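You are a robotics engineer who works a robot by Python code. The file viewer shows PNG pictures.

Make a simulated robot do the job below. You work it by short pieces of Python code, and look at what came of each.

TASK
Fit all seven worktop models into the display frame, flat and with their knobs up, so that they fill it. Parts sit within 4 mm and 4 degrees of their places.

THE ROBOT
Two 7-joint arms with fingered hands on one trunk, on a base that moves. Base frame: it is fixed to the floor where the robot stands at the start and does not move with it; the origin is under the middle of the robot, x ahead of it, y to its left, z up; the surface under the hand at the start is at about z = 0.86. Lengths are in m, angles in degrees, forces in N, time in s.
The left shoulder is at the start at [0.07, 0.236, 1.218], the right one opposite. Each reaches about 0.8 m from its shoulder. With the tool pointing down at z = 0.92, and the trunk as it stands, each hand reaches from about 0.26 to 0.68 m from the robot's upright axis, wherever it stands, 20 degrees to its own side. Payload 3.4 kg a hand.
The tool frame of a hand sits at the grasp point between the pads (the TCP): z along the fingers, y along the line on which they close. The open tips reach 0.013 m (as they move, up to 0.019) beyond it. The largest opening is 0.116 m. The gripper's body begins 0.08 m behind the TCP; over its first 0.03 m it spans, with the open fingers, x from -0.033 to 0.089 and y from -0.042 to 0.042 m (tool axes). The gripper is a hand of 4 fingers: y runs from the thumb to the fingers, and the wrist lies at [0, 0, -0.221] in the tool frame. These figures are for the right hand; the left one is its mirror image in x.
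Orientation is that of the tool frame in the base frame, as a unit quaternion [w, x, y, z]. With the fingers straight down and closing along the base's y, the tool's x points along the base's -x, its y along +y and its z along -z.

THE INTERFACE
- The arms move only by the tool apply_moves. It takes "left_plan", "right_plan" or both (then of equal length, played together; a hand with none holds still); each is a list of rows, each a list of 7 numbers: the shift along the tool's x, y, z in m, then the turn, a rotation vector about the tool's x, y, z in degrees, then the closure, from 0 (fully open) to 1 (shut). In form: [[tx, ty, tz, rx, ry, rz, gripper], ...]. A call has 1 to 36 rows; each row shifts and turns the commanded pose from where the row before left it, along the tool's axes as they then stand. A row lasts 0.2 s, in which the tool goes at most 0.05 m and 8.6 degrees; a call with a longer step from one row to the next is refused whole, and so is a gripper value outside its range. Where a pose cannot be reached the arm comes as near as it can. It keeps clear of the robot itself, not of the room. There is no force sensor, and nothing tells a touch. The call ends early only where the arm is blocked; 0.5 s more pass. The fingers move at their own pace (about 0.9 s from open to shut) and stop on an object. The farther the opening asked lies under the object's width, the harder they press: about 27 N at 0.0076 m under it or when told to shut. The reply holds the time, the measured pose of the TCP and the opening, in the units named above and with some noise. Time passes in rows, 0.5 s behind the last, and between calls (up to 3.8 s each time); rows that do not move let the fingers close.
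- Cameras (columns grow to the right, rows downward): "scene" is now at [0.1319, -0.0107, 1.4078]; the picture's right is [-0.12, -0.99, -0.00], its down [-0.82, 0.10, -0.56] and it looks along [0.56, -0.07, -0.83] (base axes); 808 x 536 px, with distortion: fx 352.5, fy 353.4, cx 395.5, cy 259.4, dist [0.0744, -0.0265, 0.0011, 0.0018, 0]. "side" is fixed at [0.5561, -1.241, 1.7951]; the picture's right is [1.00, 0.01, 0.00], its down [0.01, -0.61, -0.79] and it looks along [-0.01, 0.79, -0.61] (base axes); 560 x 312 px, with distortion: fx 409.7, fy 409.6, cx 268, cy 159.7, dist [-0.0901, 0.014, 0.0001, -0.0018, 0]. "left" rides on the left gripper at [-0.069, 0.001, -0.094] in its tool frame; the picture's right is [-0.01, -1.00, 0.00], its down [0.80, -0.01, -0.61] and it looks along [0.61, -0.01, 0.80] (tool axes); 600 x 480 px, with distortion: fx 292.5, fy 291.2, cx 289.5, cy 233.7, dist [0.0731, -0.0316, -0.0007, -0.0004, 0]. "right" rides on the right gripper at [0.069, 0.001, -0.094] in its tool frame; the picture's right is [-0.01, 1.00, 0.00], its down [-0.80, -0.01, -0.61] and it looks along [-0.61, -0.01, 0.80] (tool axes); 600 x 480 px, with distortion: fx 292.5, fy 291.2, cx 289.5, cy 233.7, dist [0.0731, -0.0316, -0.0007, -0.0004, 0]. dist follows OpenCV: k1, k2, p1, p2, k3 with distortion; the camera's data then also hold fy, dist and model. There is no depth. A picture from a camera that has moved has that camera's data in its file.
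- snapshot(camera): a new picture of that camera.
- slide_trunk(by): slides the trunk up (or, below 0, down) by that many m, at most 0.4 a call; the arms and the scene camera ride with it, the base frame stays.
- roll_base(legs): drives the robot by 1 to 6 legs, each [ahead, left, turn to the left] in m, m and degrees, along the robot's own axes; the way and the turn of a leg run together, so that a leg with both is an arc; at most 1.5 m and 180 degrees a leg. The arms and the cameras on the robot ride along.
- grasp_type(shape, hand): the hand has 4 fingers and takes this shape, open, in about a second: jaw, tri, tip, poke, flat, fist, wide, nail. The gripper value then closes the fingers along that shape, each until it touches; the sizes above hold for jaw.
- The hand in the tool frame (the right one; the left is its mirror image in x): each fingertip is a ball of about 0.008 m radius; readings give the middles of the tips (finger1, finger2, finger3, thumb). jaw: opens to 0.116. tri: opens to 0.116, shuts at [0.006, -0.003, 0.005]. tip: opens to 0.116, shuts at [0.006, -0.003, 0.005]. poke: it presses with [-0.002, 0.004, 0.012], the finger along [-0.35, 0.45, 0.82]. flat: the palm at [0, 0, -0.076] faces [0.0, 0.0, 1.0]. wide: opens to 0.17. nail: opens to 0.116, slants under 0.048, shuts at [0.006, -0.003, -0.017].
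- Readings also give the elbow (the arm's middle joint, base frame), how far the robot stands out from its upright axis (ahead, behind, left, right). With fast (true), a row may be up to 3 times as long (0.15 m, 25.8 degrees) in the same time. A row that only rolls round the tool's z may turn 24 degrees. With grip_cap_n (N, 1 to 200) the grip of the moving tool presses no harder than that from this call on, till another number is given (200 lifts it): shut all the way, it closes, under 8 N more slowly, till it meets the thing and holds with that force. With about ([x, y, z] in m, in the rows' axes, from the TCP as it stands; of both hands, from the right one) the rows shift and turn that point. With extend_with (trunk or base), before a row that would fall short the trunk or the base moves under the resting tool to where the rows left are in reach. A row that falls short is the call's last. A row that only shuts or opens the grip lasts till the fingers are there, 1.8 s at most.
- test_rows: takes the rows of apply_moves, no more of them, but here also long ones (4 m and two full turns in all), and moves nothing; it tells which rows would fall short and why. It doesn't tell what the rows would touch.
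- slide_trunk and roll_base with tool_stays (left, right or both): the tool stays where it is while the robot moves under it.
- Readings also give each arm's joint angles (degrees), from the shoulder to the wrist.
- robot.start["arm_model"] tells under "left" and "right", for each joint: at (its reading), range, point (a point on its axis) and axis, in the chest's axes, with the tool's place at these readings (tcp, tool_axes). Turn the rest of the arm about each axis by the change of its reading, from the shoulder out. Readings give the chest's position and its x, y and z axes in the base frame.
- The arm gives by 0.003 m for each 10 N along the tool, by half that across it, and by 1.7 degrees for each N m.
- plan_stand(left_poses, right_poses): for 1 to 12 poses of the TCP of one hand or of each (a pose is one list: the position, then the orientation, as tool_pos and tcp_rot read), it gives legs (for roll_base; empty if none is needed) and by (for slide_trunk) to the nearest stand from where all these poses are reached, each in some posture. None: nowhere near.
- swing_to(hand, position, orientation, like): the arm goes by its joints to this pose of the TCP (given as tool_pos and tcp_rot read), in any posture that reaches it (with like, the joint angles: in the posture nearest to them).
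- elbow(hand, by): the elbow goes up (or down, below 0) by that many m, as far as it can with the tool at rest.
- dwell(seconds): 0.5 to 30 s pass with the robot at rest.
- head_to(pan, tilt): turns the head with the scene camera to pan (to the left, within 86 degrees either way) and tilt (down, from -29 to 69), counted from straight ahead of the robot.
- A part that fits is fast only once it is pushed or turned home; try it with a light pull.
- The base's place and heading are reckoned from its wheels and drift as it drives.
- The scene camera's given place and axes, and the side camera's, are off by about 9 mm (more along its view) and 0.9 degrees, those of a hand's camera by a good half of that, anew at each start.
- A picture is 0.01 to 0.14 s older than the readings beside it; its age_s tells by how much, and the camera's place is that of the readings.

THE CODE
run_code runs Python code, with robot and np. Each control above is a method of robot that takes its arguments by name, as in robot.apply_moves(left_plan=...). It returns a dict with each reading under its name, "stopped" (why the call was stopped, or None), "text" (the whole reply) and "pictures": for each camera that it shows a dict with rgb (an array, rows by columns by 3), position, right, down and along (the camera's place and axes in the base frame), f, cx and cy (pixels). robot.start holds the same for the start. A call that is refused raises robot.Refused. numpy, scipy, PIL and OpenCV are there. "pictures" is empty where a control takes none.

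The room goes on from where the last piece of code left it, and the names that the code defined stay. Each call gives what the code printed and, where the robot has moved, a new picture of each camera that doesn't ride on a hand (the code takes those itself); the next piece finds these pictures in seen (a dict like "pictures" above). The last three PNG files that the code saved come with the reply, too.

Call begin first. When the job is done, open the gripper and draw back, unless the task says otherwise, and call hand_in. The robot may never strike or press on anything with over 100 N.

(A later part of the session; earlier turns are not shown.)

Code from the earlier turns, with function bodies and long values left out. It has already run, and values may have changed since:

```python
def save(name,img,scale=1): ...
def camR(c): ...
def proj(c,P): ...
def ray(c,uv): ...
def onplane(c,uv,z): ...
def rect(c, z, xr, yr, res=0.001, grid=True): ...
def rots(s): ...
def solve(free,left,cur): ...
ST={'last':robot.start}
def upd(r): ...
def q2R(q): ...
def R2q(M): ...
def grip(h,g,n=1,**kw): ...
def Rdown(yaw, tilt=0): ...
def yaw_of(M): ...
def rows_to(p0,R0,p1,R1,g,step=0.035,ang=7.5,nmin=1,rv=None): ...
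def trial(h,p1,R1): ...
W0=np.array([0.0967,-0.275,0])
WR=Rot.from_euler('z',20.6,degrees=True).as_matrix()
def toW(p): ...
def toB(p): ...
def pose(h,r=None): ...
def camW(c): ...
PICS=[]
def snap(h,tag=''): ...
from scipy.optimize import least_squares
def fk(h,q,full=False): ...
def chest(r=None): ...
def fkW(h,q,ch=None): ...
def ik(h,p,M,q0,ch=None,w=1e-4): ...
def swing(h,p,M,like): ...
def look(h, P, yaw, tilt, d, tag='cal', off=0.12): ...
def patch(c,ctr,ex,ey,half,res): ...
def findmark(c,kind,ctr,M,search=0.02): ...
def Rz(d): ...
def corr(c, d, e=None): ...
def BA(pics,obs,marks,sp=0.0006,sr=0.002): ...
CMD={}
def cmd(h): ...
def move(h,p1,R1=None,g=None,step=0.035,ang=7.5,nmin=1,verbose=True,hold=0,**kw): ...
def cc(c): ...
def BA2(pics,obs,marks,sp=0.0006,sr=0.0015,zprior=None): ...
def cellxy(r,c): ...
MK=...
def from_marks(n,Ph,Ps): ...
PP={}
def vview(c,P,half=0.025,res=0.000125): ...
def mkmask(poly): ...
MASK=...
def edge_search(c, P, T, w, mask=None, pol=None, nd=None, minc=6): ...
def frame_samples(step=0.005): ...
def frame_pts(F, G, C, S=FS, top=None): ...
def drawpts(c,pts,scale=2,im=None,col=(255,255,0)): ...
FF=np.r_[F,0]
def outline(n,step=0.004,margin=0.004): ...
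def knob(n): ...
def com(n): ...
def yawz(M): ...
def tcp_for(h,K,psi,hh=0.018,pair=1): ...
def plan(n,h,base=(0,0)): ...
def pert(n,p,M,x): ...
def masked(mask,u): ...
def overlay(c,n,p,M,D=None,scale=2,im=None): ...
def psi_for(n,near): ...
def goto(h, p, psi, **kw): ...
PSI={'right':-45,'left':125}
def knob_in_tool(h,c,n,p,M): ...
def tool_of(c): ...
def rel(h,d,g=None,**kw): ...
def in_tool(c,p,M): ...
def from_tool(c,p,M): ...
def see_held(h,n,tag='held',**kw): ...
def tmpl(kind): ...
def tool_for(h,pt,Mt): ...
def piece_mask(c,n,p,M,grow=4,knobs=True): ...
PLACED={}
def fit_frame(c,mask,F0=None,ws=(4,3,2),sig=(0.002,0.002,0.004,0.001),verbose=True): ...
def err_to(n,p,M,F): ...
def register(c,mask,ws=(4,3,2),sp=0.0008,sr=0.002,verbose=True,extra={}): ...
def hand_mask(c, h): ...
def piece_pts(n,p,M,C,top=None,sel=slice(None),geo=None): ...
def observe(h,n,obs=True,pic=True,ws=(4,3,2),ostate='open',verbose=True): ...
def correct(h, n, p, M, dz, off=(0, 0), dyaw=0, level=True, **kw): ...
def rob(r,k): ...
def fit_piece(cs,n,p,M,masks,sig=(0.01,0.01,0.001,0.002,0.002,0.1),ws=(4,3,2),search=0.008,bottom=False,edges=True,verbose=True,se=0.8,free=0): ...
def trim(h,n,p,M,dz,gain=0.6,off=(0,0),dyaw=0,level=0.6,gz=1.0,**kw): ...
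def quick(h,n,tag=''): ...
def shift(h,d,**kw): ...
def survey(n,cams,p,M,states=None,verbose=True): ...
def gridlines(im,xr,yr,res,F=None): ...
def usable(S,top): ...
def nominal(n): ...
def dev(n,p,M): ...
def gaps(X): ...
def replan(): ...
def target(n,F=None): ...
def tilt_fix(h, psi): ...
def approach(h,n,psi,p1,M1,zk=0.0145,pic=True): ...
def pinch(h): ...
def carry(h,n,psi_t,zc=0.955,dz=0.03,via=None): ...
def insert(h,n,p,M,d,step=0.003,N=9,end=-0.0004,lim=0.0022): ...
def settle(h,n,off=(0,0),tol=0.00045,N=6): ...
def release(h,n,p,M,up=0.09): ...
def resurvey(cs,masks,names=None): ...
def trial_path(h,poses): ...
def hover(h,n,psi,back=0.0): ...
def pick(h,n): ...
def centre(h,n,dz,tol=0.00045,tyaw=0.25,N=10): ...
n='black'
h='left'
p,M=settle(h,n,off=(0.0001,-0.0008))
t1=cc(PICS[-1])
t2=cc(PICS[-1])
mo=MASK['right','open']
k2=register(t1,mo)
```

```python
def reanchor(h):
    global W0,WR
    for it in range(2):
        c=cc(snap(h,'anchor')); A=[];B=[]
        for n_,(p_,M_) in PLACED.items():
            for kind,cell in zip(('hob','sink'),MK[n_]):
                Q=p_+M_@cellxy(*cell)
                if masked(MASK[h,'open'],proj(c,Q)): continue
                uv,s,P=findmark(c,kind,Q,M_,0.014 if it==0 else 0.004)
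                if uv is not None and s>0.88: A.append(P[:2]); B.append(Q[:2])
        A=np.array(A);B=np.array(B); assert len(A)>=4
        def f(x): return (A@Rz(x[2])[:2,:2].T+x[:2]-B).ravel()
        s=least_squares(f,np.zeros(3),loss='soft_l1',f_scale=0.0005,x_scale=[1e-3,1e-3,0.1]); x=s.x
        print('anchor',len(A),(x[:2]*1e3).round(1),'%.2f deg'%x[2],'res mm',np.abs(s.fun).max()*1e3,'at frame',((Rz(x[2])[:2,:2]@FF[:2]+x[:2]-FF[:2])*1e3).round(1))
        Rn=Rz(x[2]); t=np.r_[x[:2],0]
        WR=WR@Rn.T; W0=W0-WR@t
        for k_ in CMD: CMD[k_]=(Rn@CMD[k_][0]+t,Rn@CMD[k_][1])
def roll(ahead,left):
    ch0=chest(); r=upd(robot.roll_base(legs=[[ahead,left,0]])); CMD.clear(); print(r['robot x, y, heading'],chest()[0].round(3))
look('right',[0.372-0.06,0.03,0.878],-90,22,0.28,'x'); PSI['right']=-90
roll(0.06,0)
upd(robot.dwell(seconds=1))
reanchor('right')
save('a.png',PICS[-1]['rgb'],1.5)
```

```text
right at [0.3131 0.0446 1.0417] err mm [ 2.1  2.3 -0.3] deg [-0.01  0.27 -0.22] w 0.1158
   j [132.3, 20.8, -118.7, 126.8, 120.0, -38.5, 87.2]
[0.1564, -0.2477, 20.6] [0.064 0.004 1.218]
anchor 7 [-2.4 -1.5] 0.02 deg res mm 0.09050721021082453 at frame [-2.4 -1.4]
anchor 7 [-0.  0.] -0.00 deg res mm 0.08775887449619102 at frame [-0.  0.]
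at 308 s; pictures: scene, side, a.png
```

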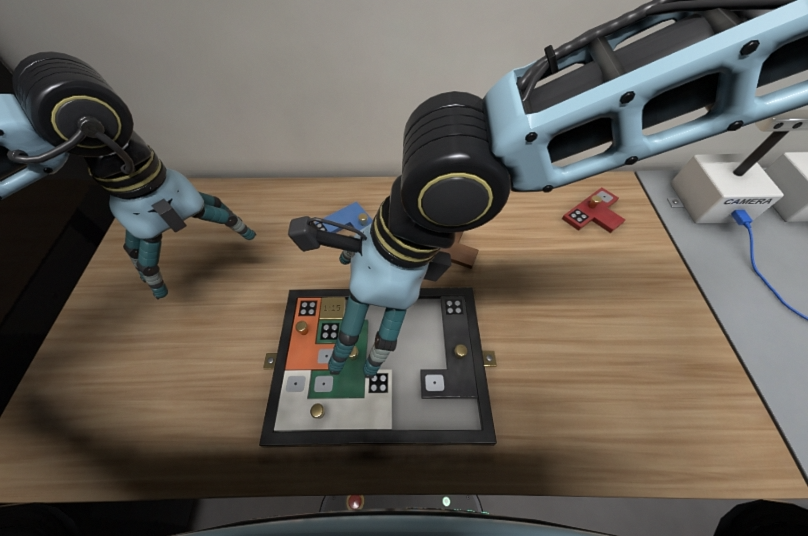

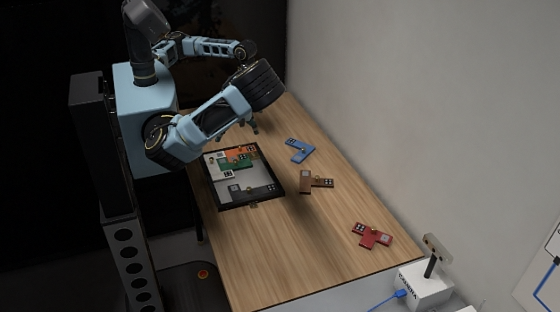

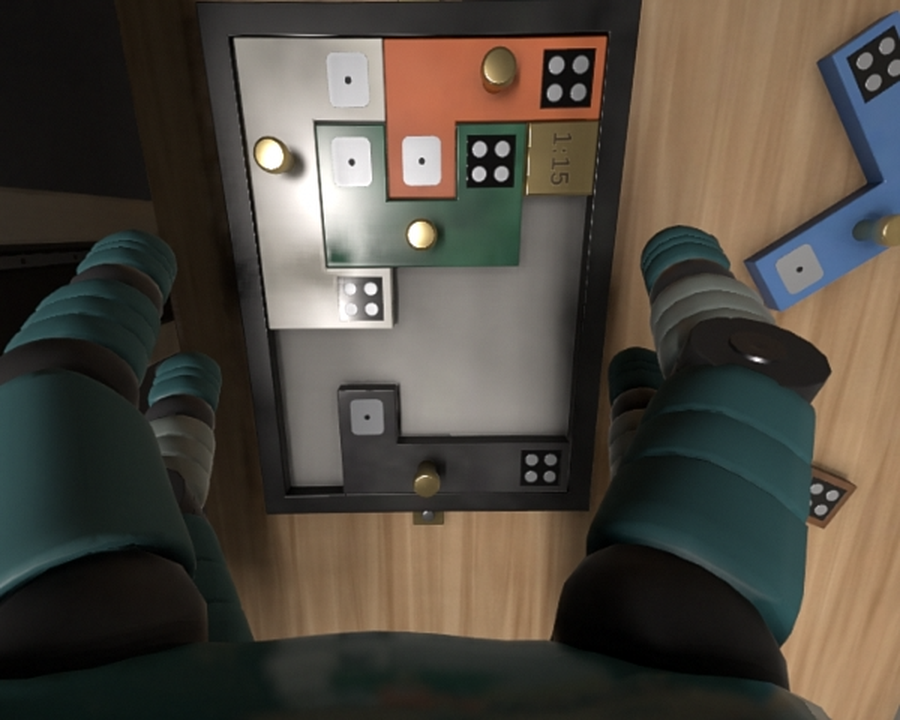

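```python
goto('right',[0.45,-0.15,0.99],0); goto('right',[0.40,-0.22,0.97],90); print(ST['last']['right_joint angles'],ST['last']['right_elbow'])
n='blue';h='left'
psi=psi_for(n,181); K=PP[n][0]+PP[n][1]@knob(n); p,M=tcp_for(h,K,psi,0.0095)
pt,Mt=target(n); dl=(yawz(Mt)-yawz(PP[n][1])+180)%360-180-360; p2,M2=tcp_for(h,pt+Mt@knob(n),psi+dl,0.0095); print(psi,psi+dl,p,p2)
r=trial_path(h,[([0.55,0.18,0.99],Rdown(113)),(p+[0,0,0.08],M),(p,M),(p+[0,0,0.07],M),([0.5,0.04,0.96],Rdown(psi+dl/2)),(p2+[0,0,0.06],M2),(p2,M2)])
```

```text
right at [ 0.4491 -0.1495  0.9903] err mm [-0.9  0.5  0.3] deg [ 0.11 -0.02 -0.07] w 0.1158
right at [ 0.4018 -0.2206  0.9709] err mm [ 1.8 -0.6  0.9] deg [ 0.32 -0.06  0.2 ] w 0.1158
[117.4, 67.6, -124.3, 136.3, 90.8, -76.5, -114.6] [0.5033, -0.6318, 1.2636]
181.1660334673227 -33.773322912486805 [0.65711695 0.06681363 0.88524965] [0.31652124 0.00022948 0.8928    ]
13 every row is in reach
at 315 s; pictures: scene, side
```

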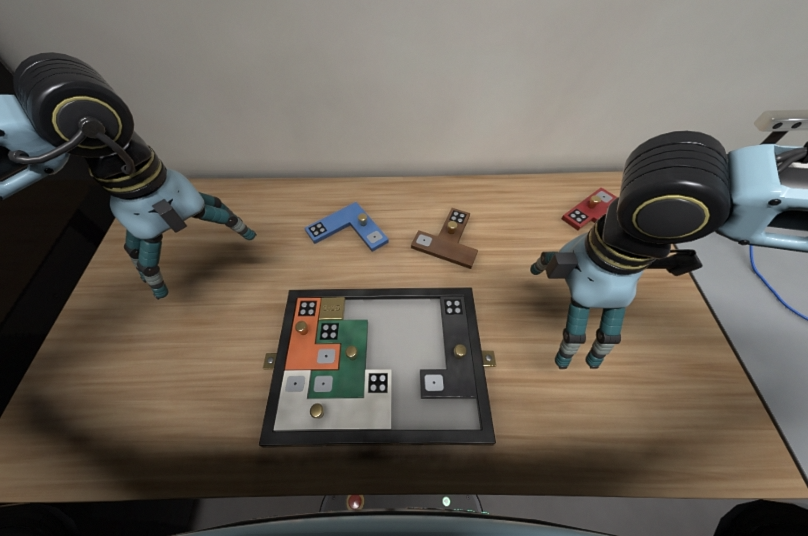

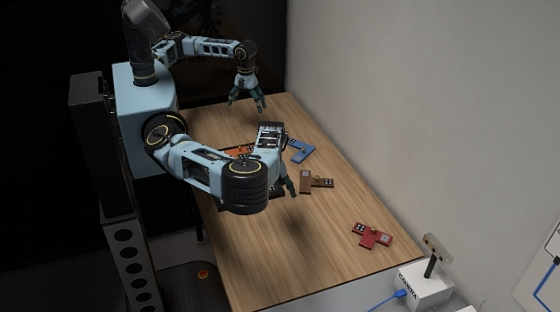

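```python
goto(h,[0.55,0.18,0.99],113)
p1,M1=hover(h,n,psi)
psi=psi_for(n,psi)
p1,M1=approach(h,n,psi,p1,M1); print(ST['last']['stands out'],ST['last']['left_joint angles'])
```

```text
left at [0.5496 0.1794 0.9921] err mm [-0.4 -0.6  2.1] deg [ 0.08  0.08 -0.24] w 0.1151
left at [0.6551 0.0674 0.9801] err mm [-2.   0.6  1.4] deg [ 0.32 -0.17 -0.18] w 0.1151
blue knob [0.6366 0.0652 0.8718] yaw -55.07 tilt [ 0.02 -0.01] marks [2] edges [66] res 0.19 sd [0.05 0.06 0.19] [0.11 0.11 0.05] 
[80.4, 6.6, -72.5, 49.1, -108.4, 95.7, 131.0] moved mm [-1.5 -1.2  1. ]
left at [0.6584 0.0667 0.9151] err mm [0.8 1.6 1.3] deg [-0.23  0.04 -0.14] w 0.0414
blue knob [0.6357 0.0648 0.8707] yaw -55.03 tilt [-0.03  0.05] marks [2] edges [54] res 0.17 sd [0.04 0.05 0.14] [0.1  0.1  0.04] 
  knob off [-2.9 -0.7 29.1]
  knob off [ 0.7 -1.2  2.5]
  knob off [0.2 0.7 0.5]
[0.645, 0.263, 0.299, 0.55] [72.6, 4.0, -75.9, 42.1, -111.0, 85.2, 127.8]
at 325 s; pictures: scene, side, b.png, a.png
```

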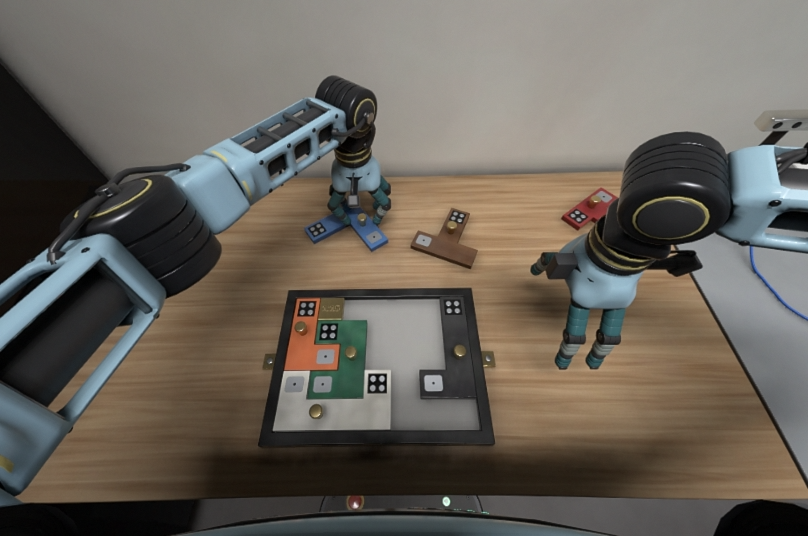

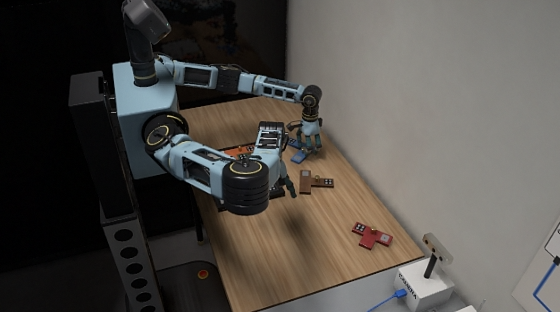

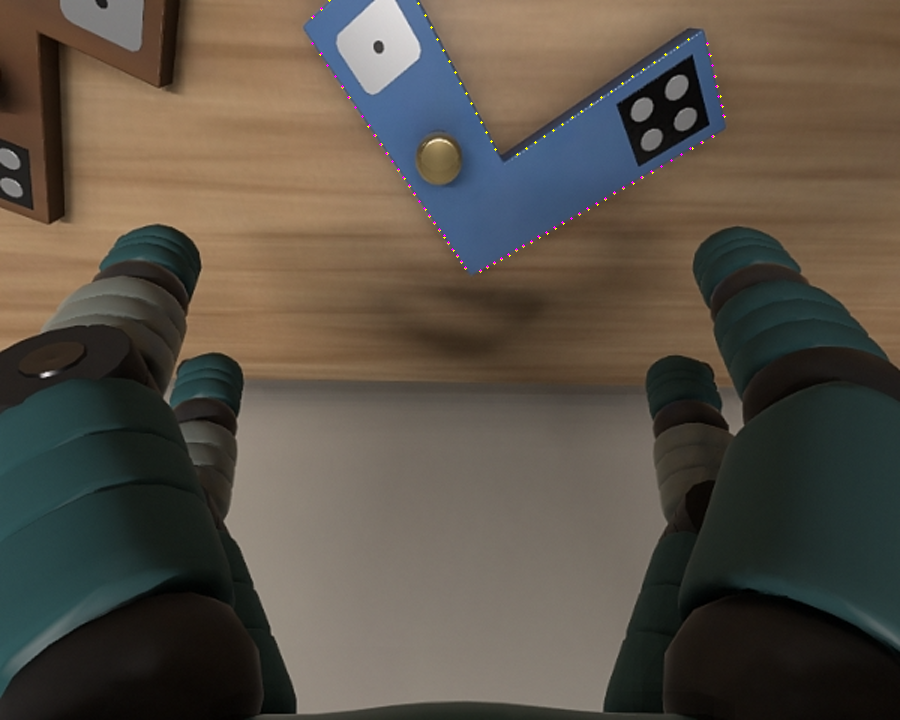

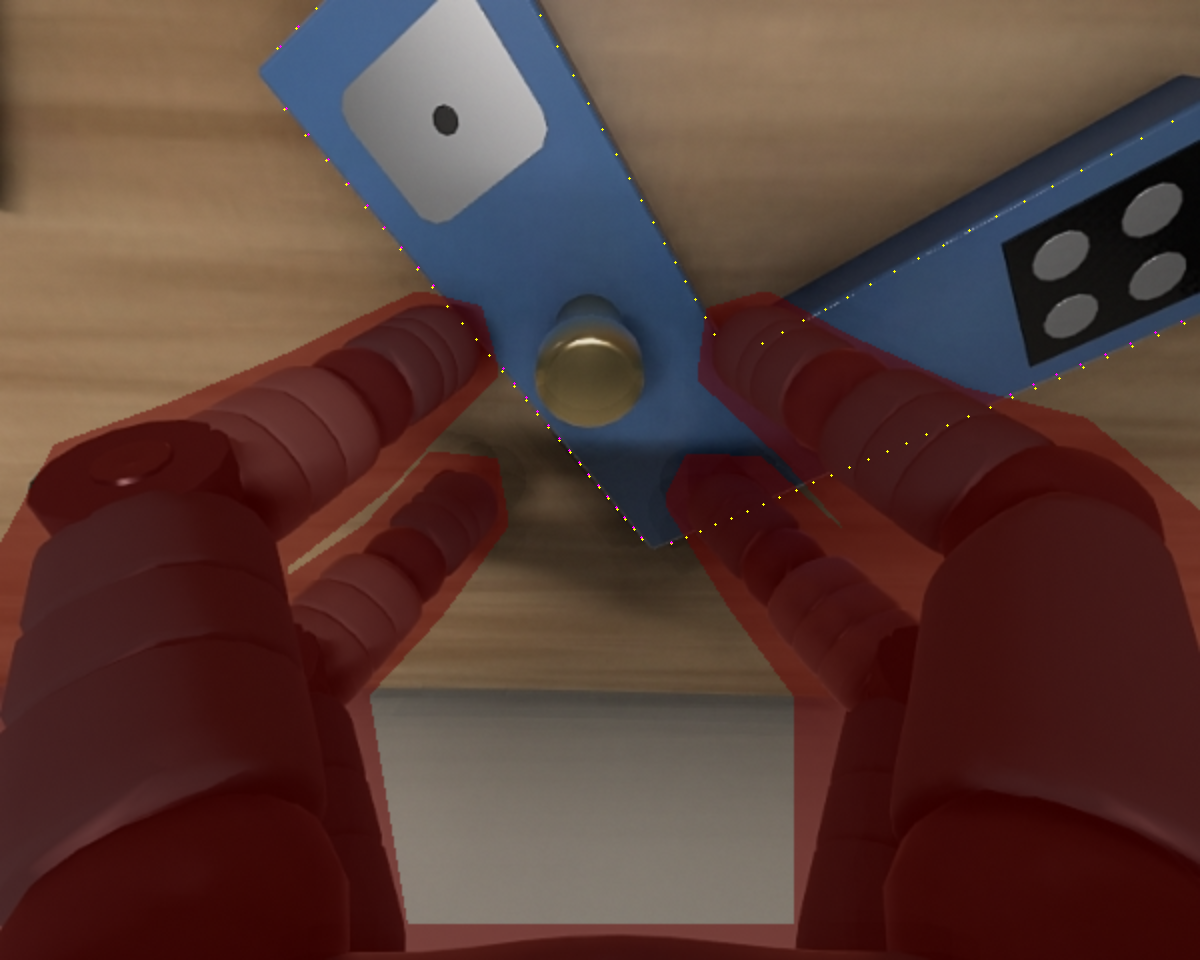

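```python
pick(h,n)
```

```text
0.0058 [[-0.0195, 0.0123, 0.0044], [0.0177, 0.0046, 0.004], [0.0195, -0.0048, 0.0046], [-0.0192, -0.01, 0.0046]]
blue knob [0.6368 0.0656 0.8718] yaw -56.33 tilt [0.36 0.39] marks [2] edges [28] res 0.25 sd [0.04 0.07 0.22] [0.18 0.29 0.05] 
   in tool: knob [-0.0189  0.0004  0.0138] yaw 57.49 tilt [ 0.4  -0.17]
blue knob [0.6354 0.0651 0.8883] yaw -56.43 tilt [0.83 0.54] marks [2] edges [30] res 0.14 sd [0.04 0.06 0.2 ] [0.17 0.22 0.05] 
   in tool: knob [-0.0189  0.0004  0.0139] yaw 57.57 tilt [ 0.89 -0.32]
blue knob [0.6352 0.065  0.8878] yaw -56.44 tilt [0.88 0.55] marks [2] edges [30] res 0.12 sd [0.04 0.06 0.2 ] [0.17 0.22 0.04] 
   in tool: knob [-0.0189  0.0004  0.0139] yaw 57.58 tilt [ 0.94 -0.33]
at 332 s; pictures: scene, side, a.png
```

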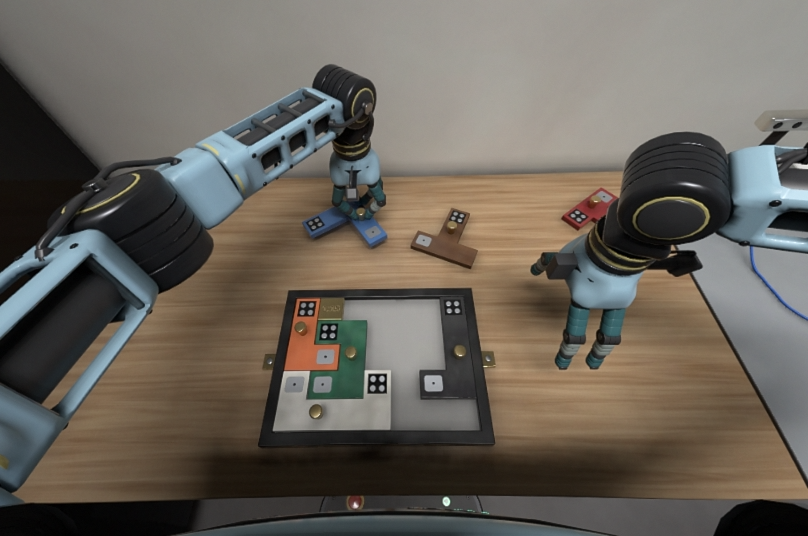

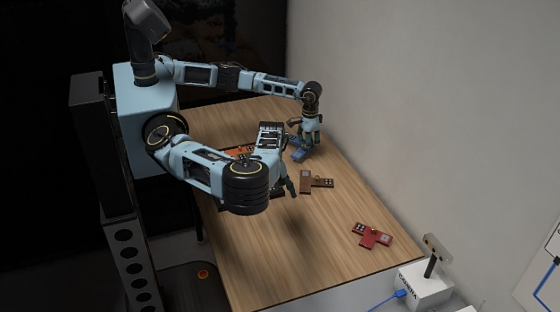

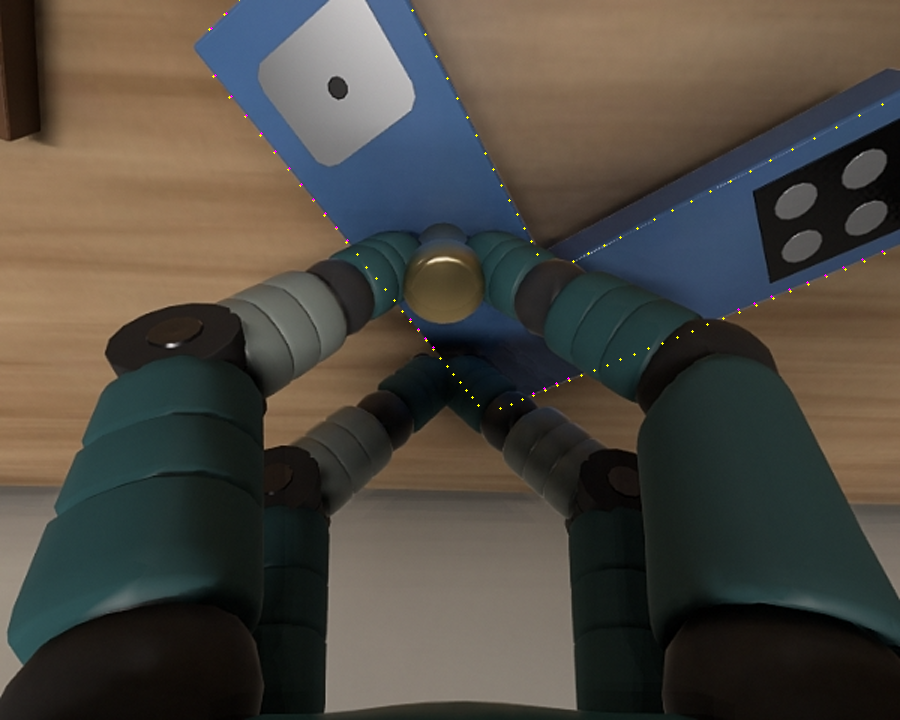

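```python
shift(h,[0,0,0.055],step=0.02); shift(h,[-0.09,0,0],step=0.025)
carry(h,n,-34,zc=0.96,dz=0.04,via=(0.47,0.06))
goto('right',[0.375,-0.175,0.965],80,hold=2); print(ST['last']['right_joint angles'])
p,M=observe(h,n,ws=(5,4,3,2))
```

```text
to [ 0.3164 -0.0006  0.8926] -32.50218466966493
left at [0.3179 0.0023 0.9618] err mm [-0.1  1.4  1.8] deg [ 0.    0.   -0.01] w 0.0061
left at [ 0.315  -0.002   0.9323] err mm [-1.6 -0.   1.5] deg [-0.18  0.15 -0.01] w 0.0061
[75.1, 17.9, -93.0, 127.1, -105.1, 92.2, -13.4] [0.417, 0.263, 0.352, 0.55]
right at [ 0.3755 -0.1754  0.9657] err mm [ 0.5 -0.4  0.7] deg [ 0.31 -0.09 -0.03] w 0.1158
[114.1, 58.5, -121.5, 140.4, 89.8, -73.5, -91.5]
reg left [ 1.1   1.25 -0.13] [ 0.05 -0.08 -0.09] n 7 res 0.42 [('orange', [-0.2, 0.0]), ('black', [0.0, 0.0])]
reg right [1.67 1.   0.12] [-0.07 -0.06 -0.01] n 100 res 0.07 [('orange', [0.2, 0.0]), ('black', [-0.1, -0.0]), ('black', [-0.3, 0.1])]
blue knob [ 0.3323 -0.0114  0.9167] yaw 88.90 tilt [-0.39 -0.73] marks [1, 1] edges [29, 17] res 0.14 sd [0.3  0.43 0.37] [0.27 0.29 0.09] [-0.2 -0.  -0.   0.2  0.   0. ]
   in tool: knob [-0.0188  0.0001  0.0138] yaw 58.44 tilt [ 0.72 -1.4 ]
   off place: com mm [-0.46 -0.79 37.94] yaw -1.02 tilt [-0.39 -0.73]
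at 347 s; pictures: scene, side, a.png
```

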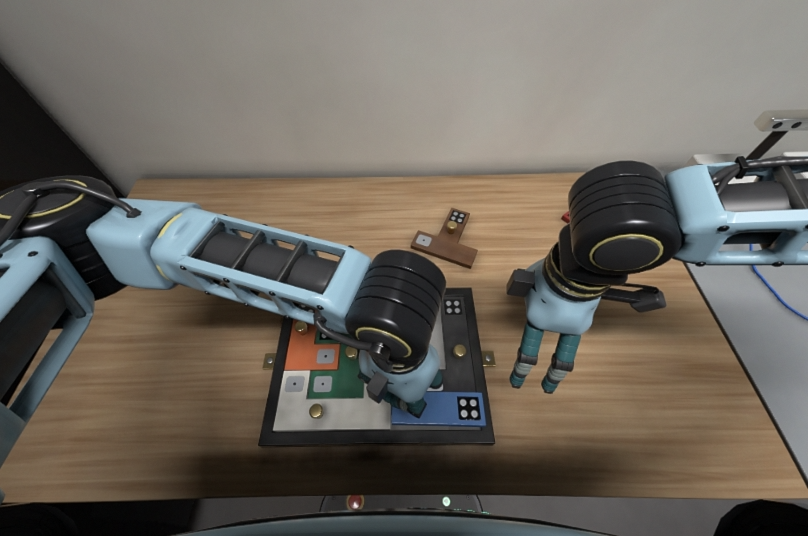

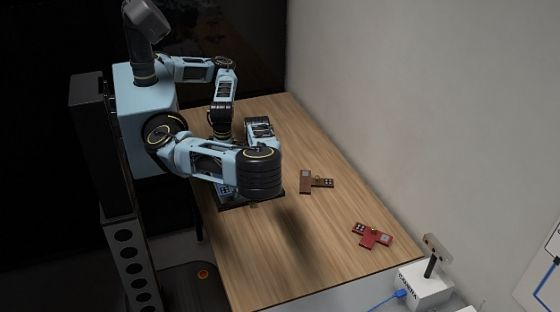

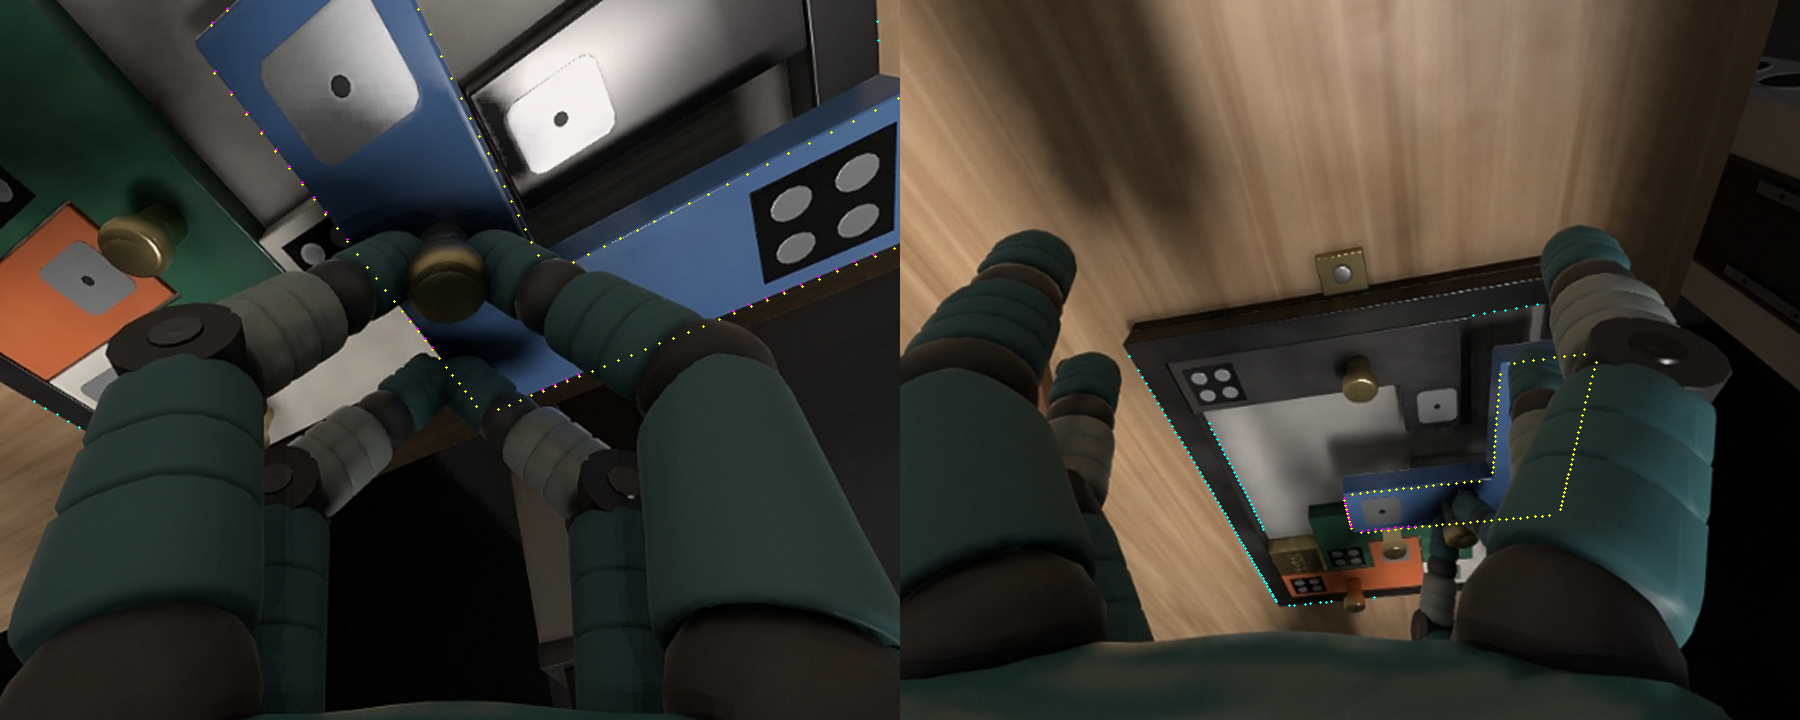

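```python
def nudge_anchor(t):
    global W0
    t=np.r_[t,0]; W0=W0-WR@t
    for k_ in CMD: CMD[k_]=(CMD[k_][0]+t,CMD[k_][1])
nudge_anchor([0.0013,0.0010])
goto('right',[0.375,-0.185,0.965],112,hold=2); print(ST['last']['right_joint angles'])
p,M=observe(h,n,pic=False)
correct(h,n,p,M,0.022,step=0.008,hold=2)
p,M,d,dy=centre(h,n,0.0145)
p,M=observe(h,n)
```

```text
right at [ 0.3755 -0.1843  0.966 ] err mm [0.5 0.7 1. ] deg [ 0.32  0.17 -0.33] w 0.1158
[113.4, 61.8, -120.7, 141.1, 89.3, -75.2, -125.2]
reg left [ 0.07  0.36 -0.05] [ 0.   -0.03 -0.08] n 7 res 0.36 [('orange', [-0.1, 0.0]), ('black', [0.1, 0.0])]
reg right [ 0.11 -0.15 -0.43] [-0.06  0.01 -0.04] n 13 res 0.12 [('black', [0.0, -0.1]), ('black', [-0.1, 0.0])]
blue knob [ 0.3325 -0.0116  0.9168] yaw 88.89 tilt [-0.3  -0.71] marks [1, 2] edges [30, 39] res 0.10 sd [0.29 0.31 0.31] [0.15 0.13 0.06] [-0.1 -0.2 -0.   0.1  0.2  0. ]
   in tool: knob [-0.0191  0.      0.0138] yaw 58.47 tilt [ 0.67 -1.41]
   off place: com mm [-0.26 -1.   38.09] yaw -1.02 tilt [-0.3  -0.71]
left at [0.3169 0.0004 0.9156] err mm [-0.6  0.1  1.4] deg [-0.02 -0.24 -0.23] w 0.0061
c off [ 0.51  0.99 22.34] yaw -0.15 tilt [-0.24 -0.27] | read-cmd [-0.6  0.1  1.4] t 350.9
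c0 off [ 0.54  0.74 14.04] yaw -0.21 tilt [-0.31 -0.32] | read-cmd [-1.   0.2  0.9] t 352.2
c1 off [ 0.69 -0.16 14.16] yaw 0.31 tilt [0.26 0.06] | read-cmd [-1.1 -1.2 -0.4] t 353.2
c2 off [-0.91  1.1  14.24] yaw -2.67 tilt [-0.4  -1.01] | read-cmd [-0.7 -0.4  0.3] t 354.3
c3 off [-0.21  0.43 14.08] yaw -0.32 tilt [0.01 0.12] | read-cmd [-0.2  1.4 -0.1] t 355.2
c4 off [ 0.07 -0.26 14.5 ] yaw 0.40 tilt [0.05 0.14] | read-cmd [-0.1  0.4  0.4] t 355.8
c5 off [ 0.28 -0.4  13.99] yaw 0.44 tilt [0.08 0.21] | read-cmd [ 0.3 -1.5  0.1] t 356.3
c6 off [ 0.3  -0.11 14.74] yaw 0.46 tilt [0.03 0.2 ] | read-cmd [-0.1 -0.7  1.6] t 356.7
c7 off [-0.02  0.23 14.35] yaw 0.11 tilt [0.16 0.07] | read-cmd [-0.  -0.4  1.5] t 357.2
reg left [-0.09  0.27 -0.49] [-0.02 -0.01 -0.01] n 6 res 0.08 [('black', [-0.0, 0.0])]
reg right [-0.01  0.21  0.21] [ 0.02 -0.   -0.  ] n 2 res 0.06 [('black', [-0.0, 0.0]), ('black', [0.0, 0.0])]
blue knob [ 0.3322 -0.0101  0.8926] yaw 90.03 tilt [0.15 0.08] marks [1, 2] edges [26, 39] res 0.11 sd [0.3  0.31 0.32] [0.17 0.15 0.08] [ 0.  -0.1  0.2 -0.   0.1 -0.2]
   in tool: knob [-0.0191  0.      0.0136] yaw 59.20 tilt [ 0.57 -2.13]
   off place: com mm [-0.02  0.24 14.34] yaw 0.12 tilt [0.15 0.08]
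at 357 s; pictures: scene, side, a.png
```

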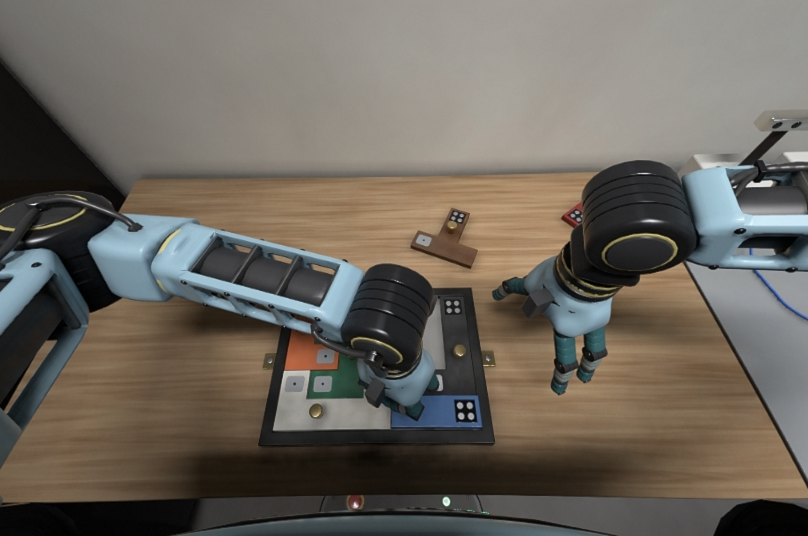

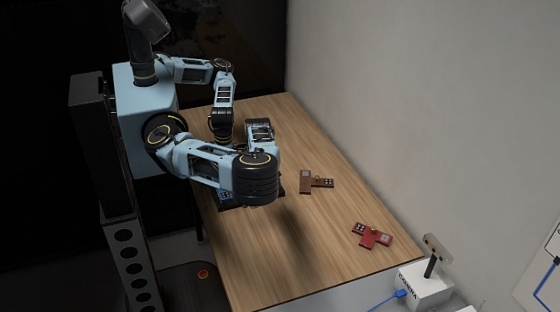

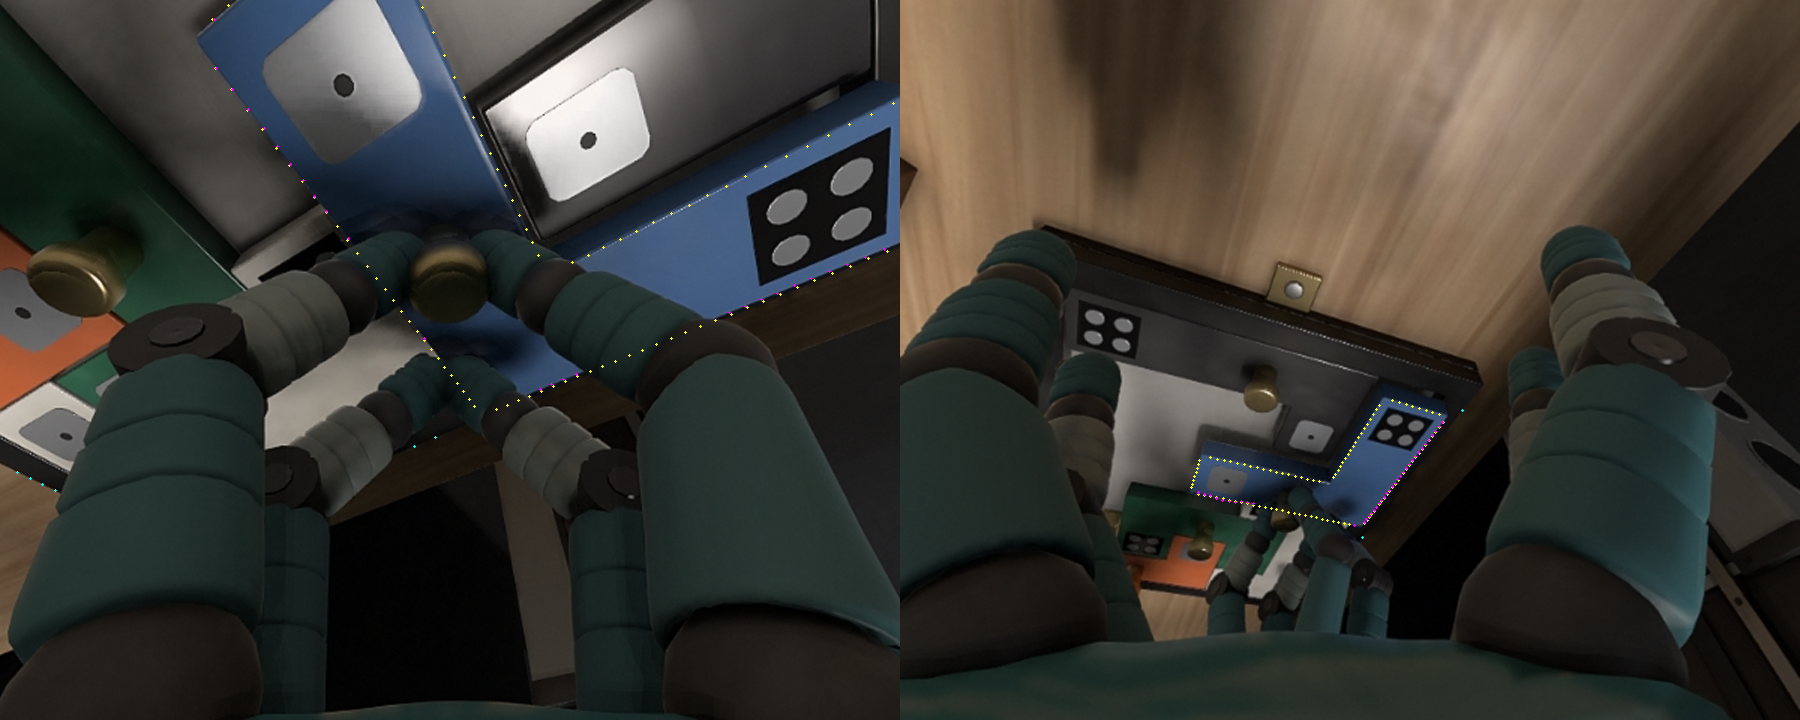

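```python
p,M,d,dy=quick(h,n)
if np.abs(d[:2]).max()>0.0006 or abs(dy)>0.35: p,M,d,dy=centre(h,n,0.0145,N=5)
ok,p,M,d,dy=insert(h,n,p,M,d); print(ok)
p,M=observe(h,n,verbose=False)
```

```text
off [-0.01  0.23 14.35] yaw 0.11 tilt [0.16 0.07] | read-cmd [-0.  -0.4  1.5] t 357.2
i0 off [ 0.13  0.39 12.66] yaw 0.05 tilt [0.12 0.17] | read-cmd [-1.  -0.4  1.1] t 357.8
      press 1.3 [-0.0191 -0.0001  0.0137]
i1 off [-0.01 -0.22  8.15] yaw -0.04 tilt [0.13 0.08] | read-cmd [-0.2 -0.3  0.5] t 358.3
      press -0.2 [-0.0191 -0.      0.0137]
i2 off [-0.09  0.05  4.98] yaw -0.03 tilt [0.14 0.08] | read-cmd [-0.2  0.1 -0.3] t 358.9
      press -0.4 [-0.019  -0.      0.0136]
i3 off [0.05 0.3  3.03] yaw 0.03 tilt [0.06 0.22] | read-cmd [-0.3  0.9  0.5] t 359.5
      press 0.7 [-0.0191 -0.0001  0.0138]
i4 off [0.14 0.5  0.25] yaw -0.00 tilt [ 0.08 -0.06] | read-cmd [0.2 0.7 1.5] t 360.1
      press 0.9 [-0.0191 -0.0001  0.0137]
True
   off place: com mm [0.14 0.5  0.26] yaw 0.00 tilt [ 0.09 -0.06]
at 360 s; pictures: scene, side, a.png
```

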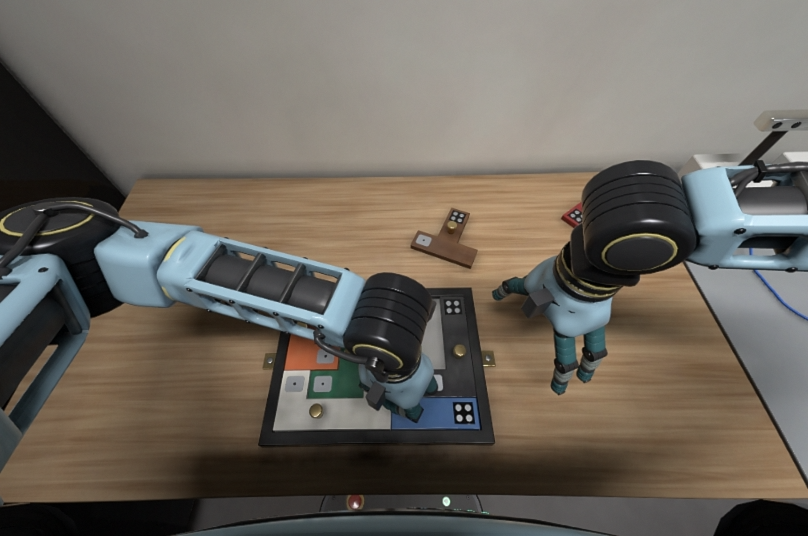

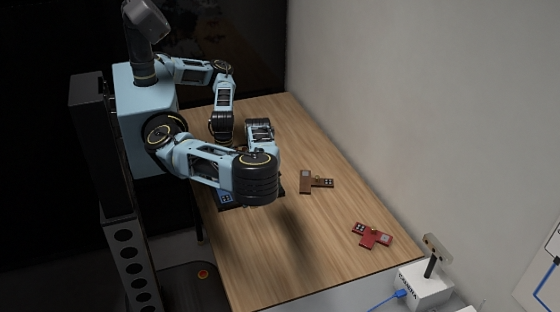

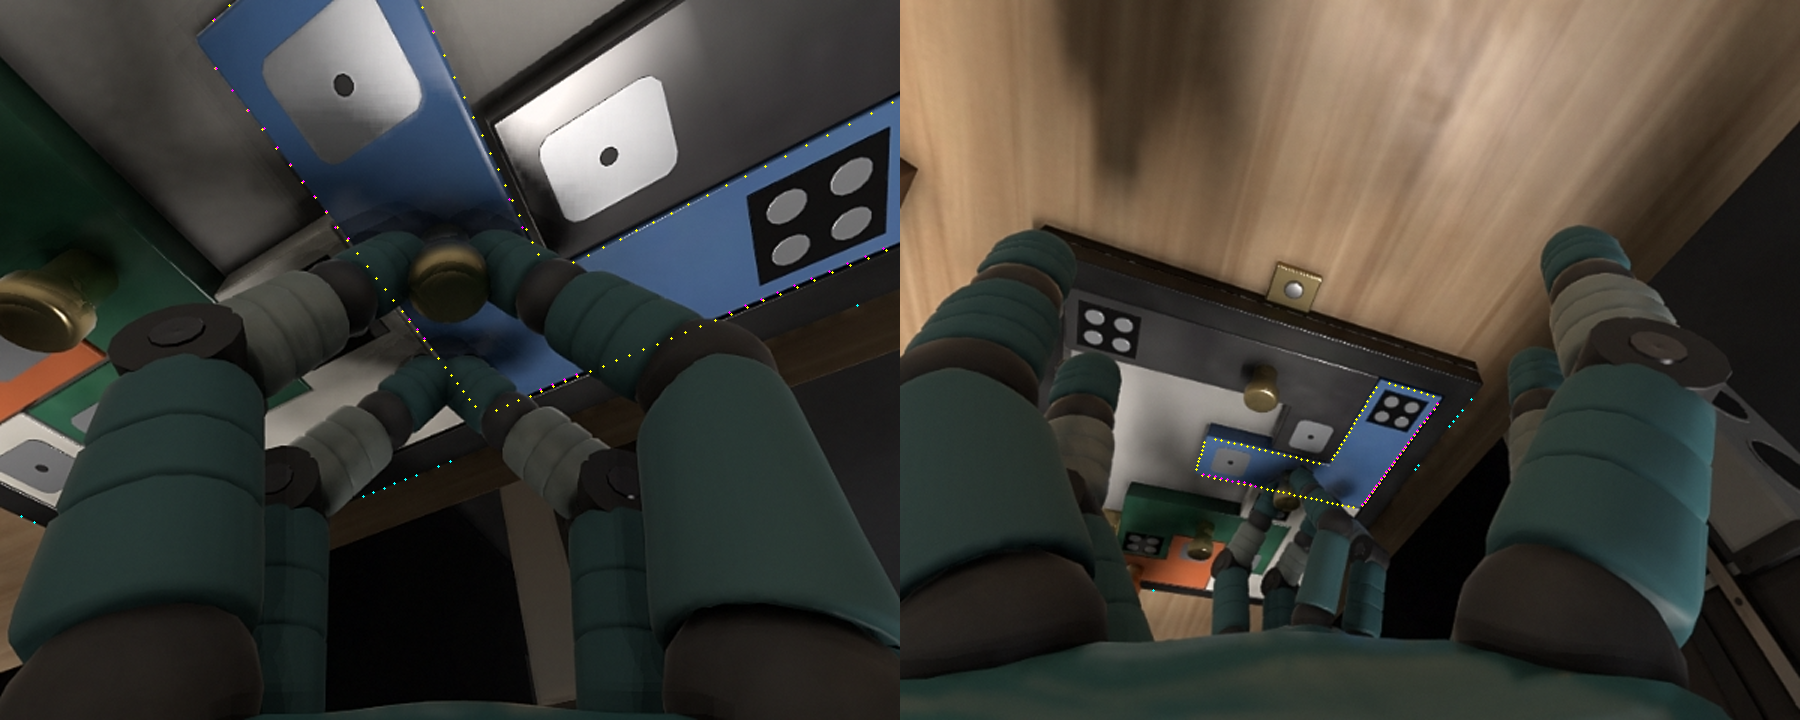

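```python
p,M=settle(h,n,off=(-0.0002,-0.0002),N=4)
release(h,n,p,M)
goto('right',[0.47,-0.24,0.99],66)
look('left',[0.372,0.03,0.878],0,-22,0.27,'top'); PSI['left']=0; t1=cc(PICS[-1])
look('left',[0.372,0.04,0.878],90,-22,0.27,'top'); PSI['left']=90; t2=cc(PICS[-1])
mo=MASK['left','open']
resurvey([t1,t2],[mo,mo]); resurvey([t1,t2],[mo,mo]); replan()
k2=register(t1,mo)
save('b.png',gridlines(rect(k2,0.8782,(0.24,0.50),(-0.14,0.20),0.00025,grid=False),(0.24,0.50),(-0.14,0.20),0.00025))
```

```text
s off [0.15 0.49 0.26] yaw 0.00 tilt [ 0.09 -0.06] | read-cmd [0.2 0.7 1.5] t 360.1
s0 off [-0.48  0.07  0.24] yaw -0.03 tilt [ 0.03 -0.02] | read-cmd [-2.   1.3  2.5] t 360.7
blue knob [ 0.3319 -0.0106  0.8784] yaw 89.93 tilt [ 0.2 -0.1] marks [2, 2] edges [76, 54] res 0.17 sd [0.22 0.24 0.26] [0.16 0.17 0.05] [-0.  -0.1  0.1  0.   0.1 -0.1]
   off place: com mm [-0.44 -0.32  0.08] yaw 0.01 tilt [ 0.2 -0.1]
right at [ 0.4699 -0.2423  0.9903] err mm [-0.1 -2.3  0.3] deg [ 0.45 -0.18 -0.06] w 0.1158
left at [0.3811 0.0296 1.0337] err mm [-1.7  0.6  1.6] deg [-0.   -0.14 -0.15] w 0.1155
   j [92.5, 23.2, -87.5, 137.3, -106.4, 99.4, 22.1]
left at [0.3722 0.0512 1.033 ] err mm [-0.8  0.4  0.9] deg [ 0.03  0.06 -0.41] w 0.1155
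   j [108.9, 11.6, -100.7, 114.9, -72.1, 98.3, 99.2]
green knob [0.3717 0.0694 0.8782] yaw -90.23 tilt [-0.05 -0.2 ] marks [2, 2] edges [41, 69] res 0.25 sd [0.09 0.07 0.23] [0.11 0.11 0.09] 
orange knob [0.4124 0.1498 0.8784] yaw -90.29 tilt [ 0.18 -0.29] marks [2, 2] edges [35, 57] res 0.07 sd [0.07 0.08 0.21] [0.11 0.11 0.08] 
white knob [0.2926 0.1104 0.8783] yaw -90.24 tilt [ 0.19 -0.09] marks [0, 2] edges [60, 74] res 0.05 sd [0.09 0.1  0.22] [0.11 0.11 0.08] 
black knob [ 0.3722 -0.091   0.8785] yaw -89.94 tilt [0.22 0.32] marks [2, 2] edges [38, 42] res 0.16 sd [0.07 0.12 0.2 ] [0.11 0.11 0.08] 
blue knob [ 0.3319 -0.0105  0.8784] yaw 89.82 tilt [ 0.21 -0.09] marks [1, 2] edges [45, 57] res 0.07 sd [0.1  0.12 0.24] [0.1  0.11 0.09] 
green knob [0.3717 0.0694 0.8781] yaw -90.24 tilt [-0.06 -0.19] marks [2, 2] edges [41, 69] res 0.25 sd [0.09 0.07 0.23] [0.11 0.11 0.09] 
orange knob [0.4124 0.1498 0.8783] yaw -90.28 tilt [ 0.2  -0.28] marks [2, 2] edges [32, 57] res 0.07 sd [0.07 0.08 0.21] [0.11 0.11 0.08] 
white knob [0.2926 0.1104 0.8783] yaw -90.25 tilt [ 0.2  -0.08] marks [0, 2] edges [60, 74] res 0.05 sd [0.09 0.1  0.22] [0.11 0.11 0.08] 
black knob [ 0.3722 -0.091   0.8785] yaw -89.95 tilt [0.23 0.32] marks [2, 2] edges [38, 42] res 0.15 sd [0.07 0.12 0.2 ] [0.11 0.11 0.08] 
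blue knob [ 0.3319 -0.0105  0.8784] yaw 89.82 tilt [ 0.21 -0.08] marks [1, 2] edges [45, 57] res 0.06 sd [0.1  0.12 0.24] [0.1  0.11 0.09] 
orange  placed [ 0.4  -0.02] -0.35 deg min gap 0.61
brown   aim    [-0.12 -0.53] -0.04 deg min gap 1.06
red     aim    [-0.16 -0.65] -0.03 deg min gap 1.32
black   placed [-0.1  -0.79] -0.02 deg min gap 0.38
green   placed [-0.29 -0.39] -0.31 deg min gap 0.67
blue    placed [-0.33 -0.22] -0.25 deg min gap 0.54
white   placed [0.45 0.65] -0.32 deg min gap 0.36
reg left [ 0.1   0.13 -1.35] [ 0.05  0.03 -0.12] n 129 res 0.11 [('green', [0.0, -0.1]), ('green', [0.0, 0.0]), ('orange', [0.0, -0.0]), ('orange', [0.0, 0.0]), ('black', [-0.0, -0.0]), ('black', [0.0, 0.0]), ('blue', [-0.0, -0.0])]
at 374 s; pictures: scene, side, a.png, b.png
```

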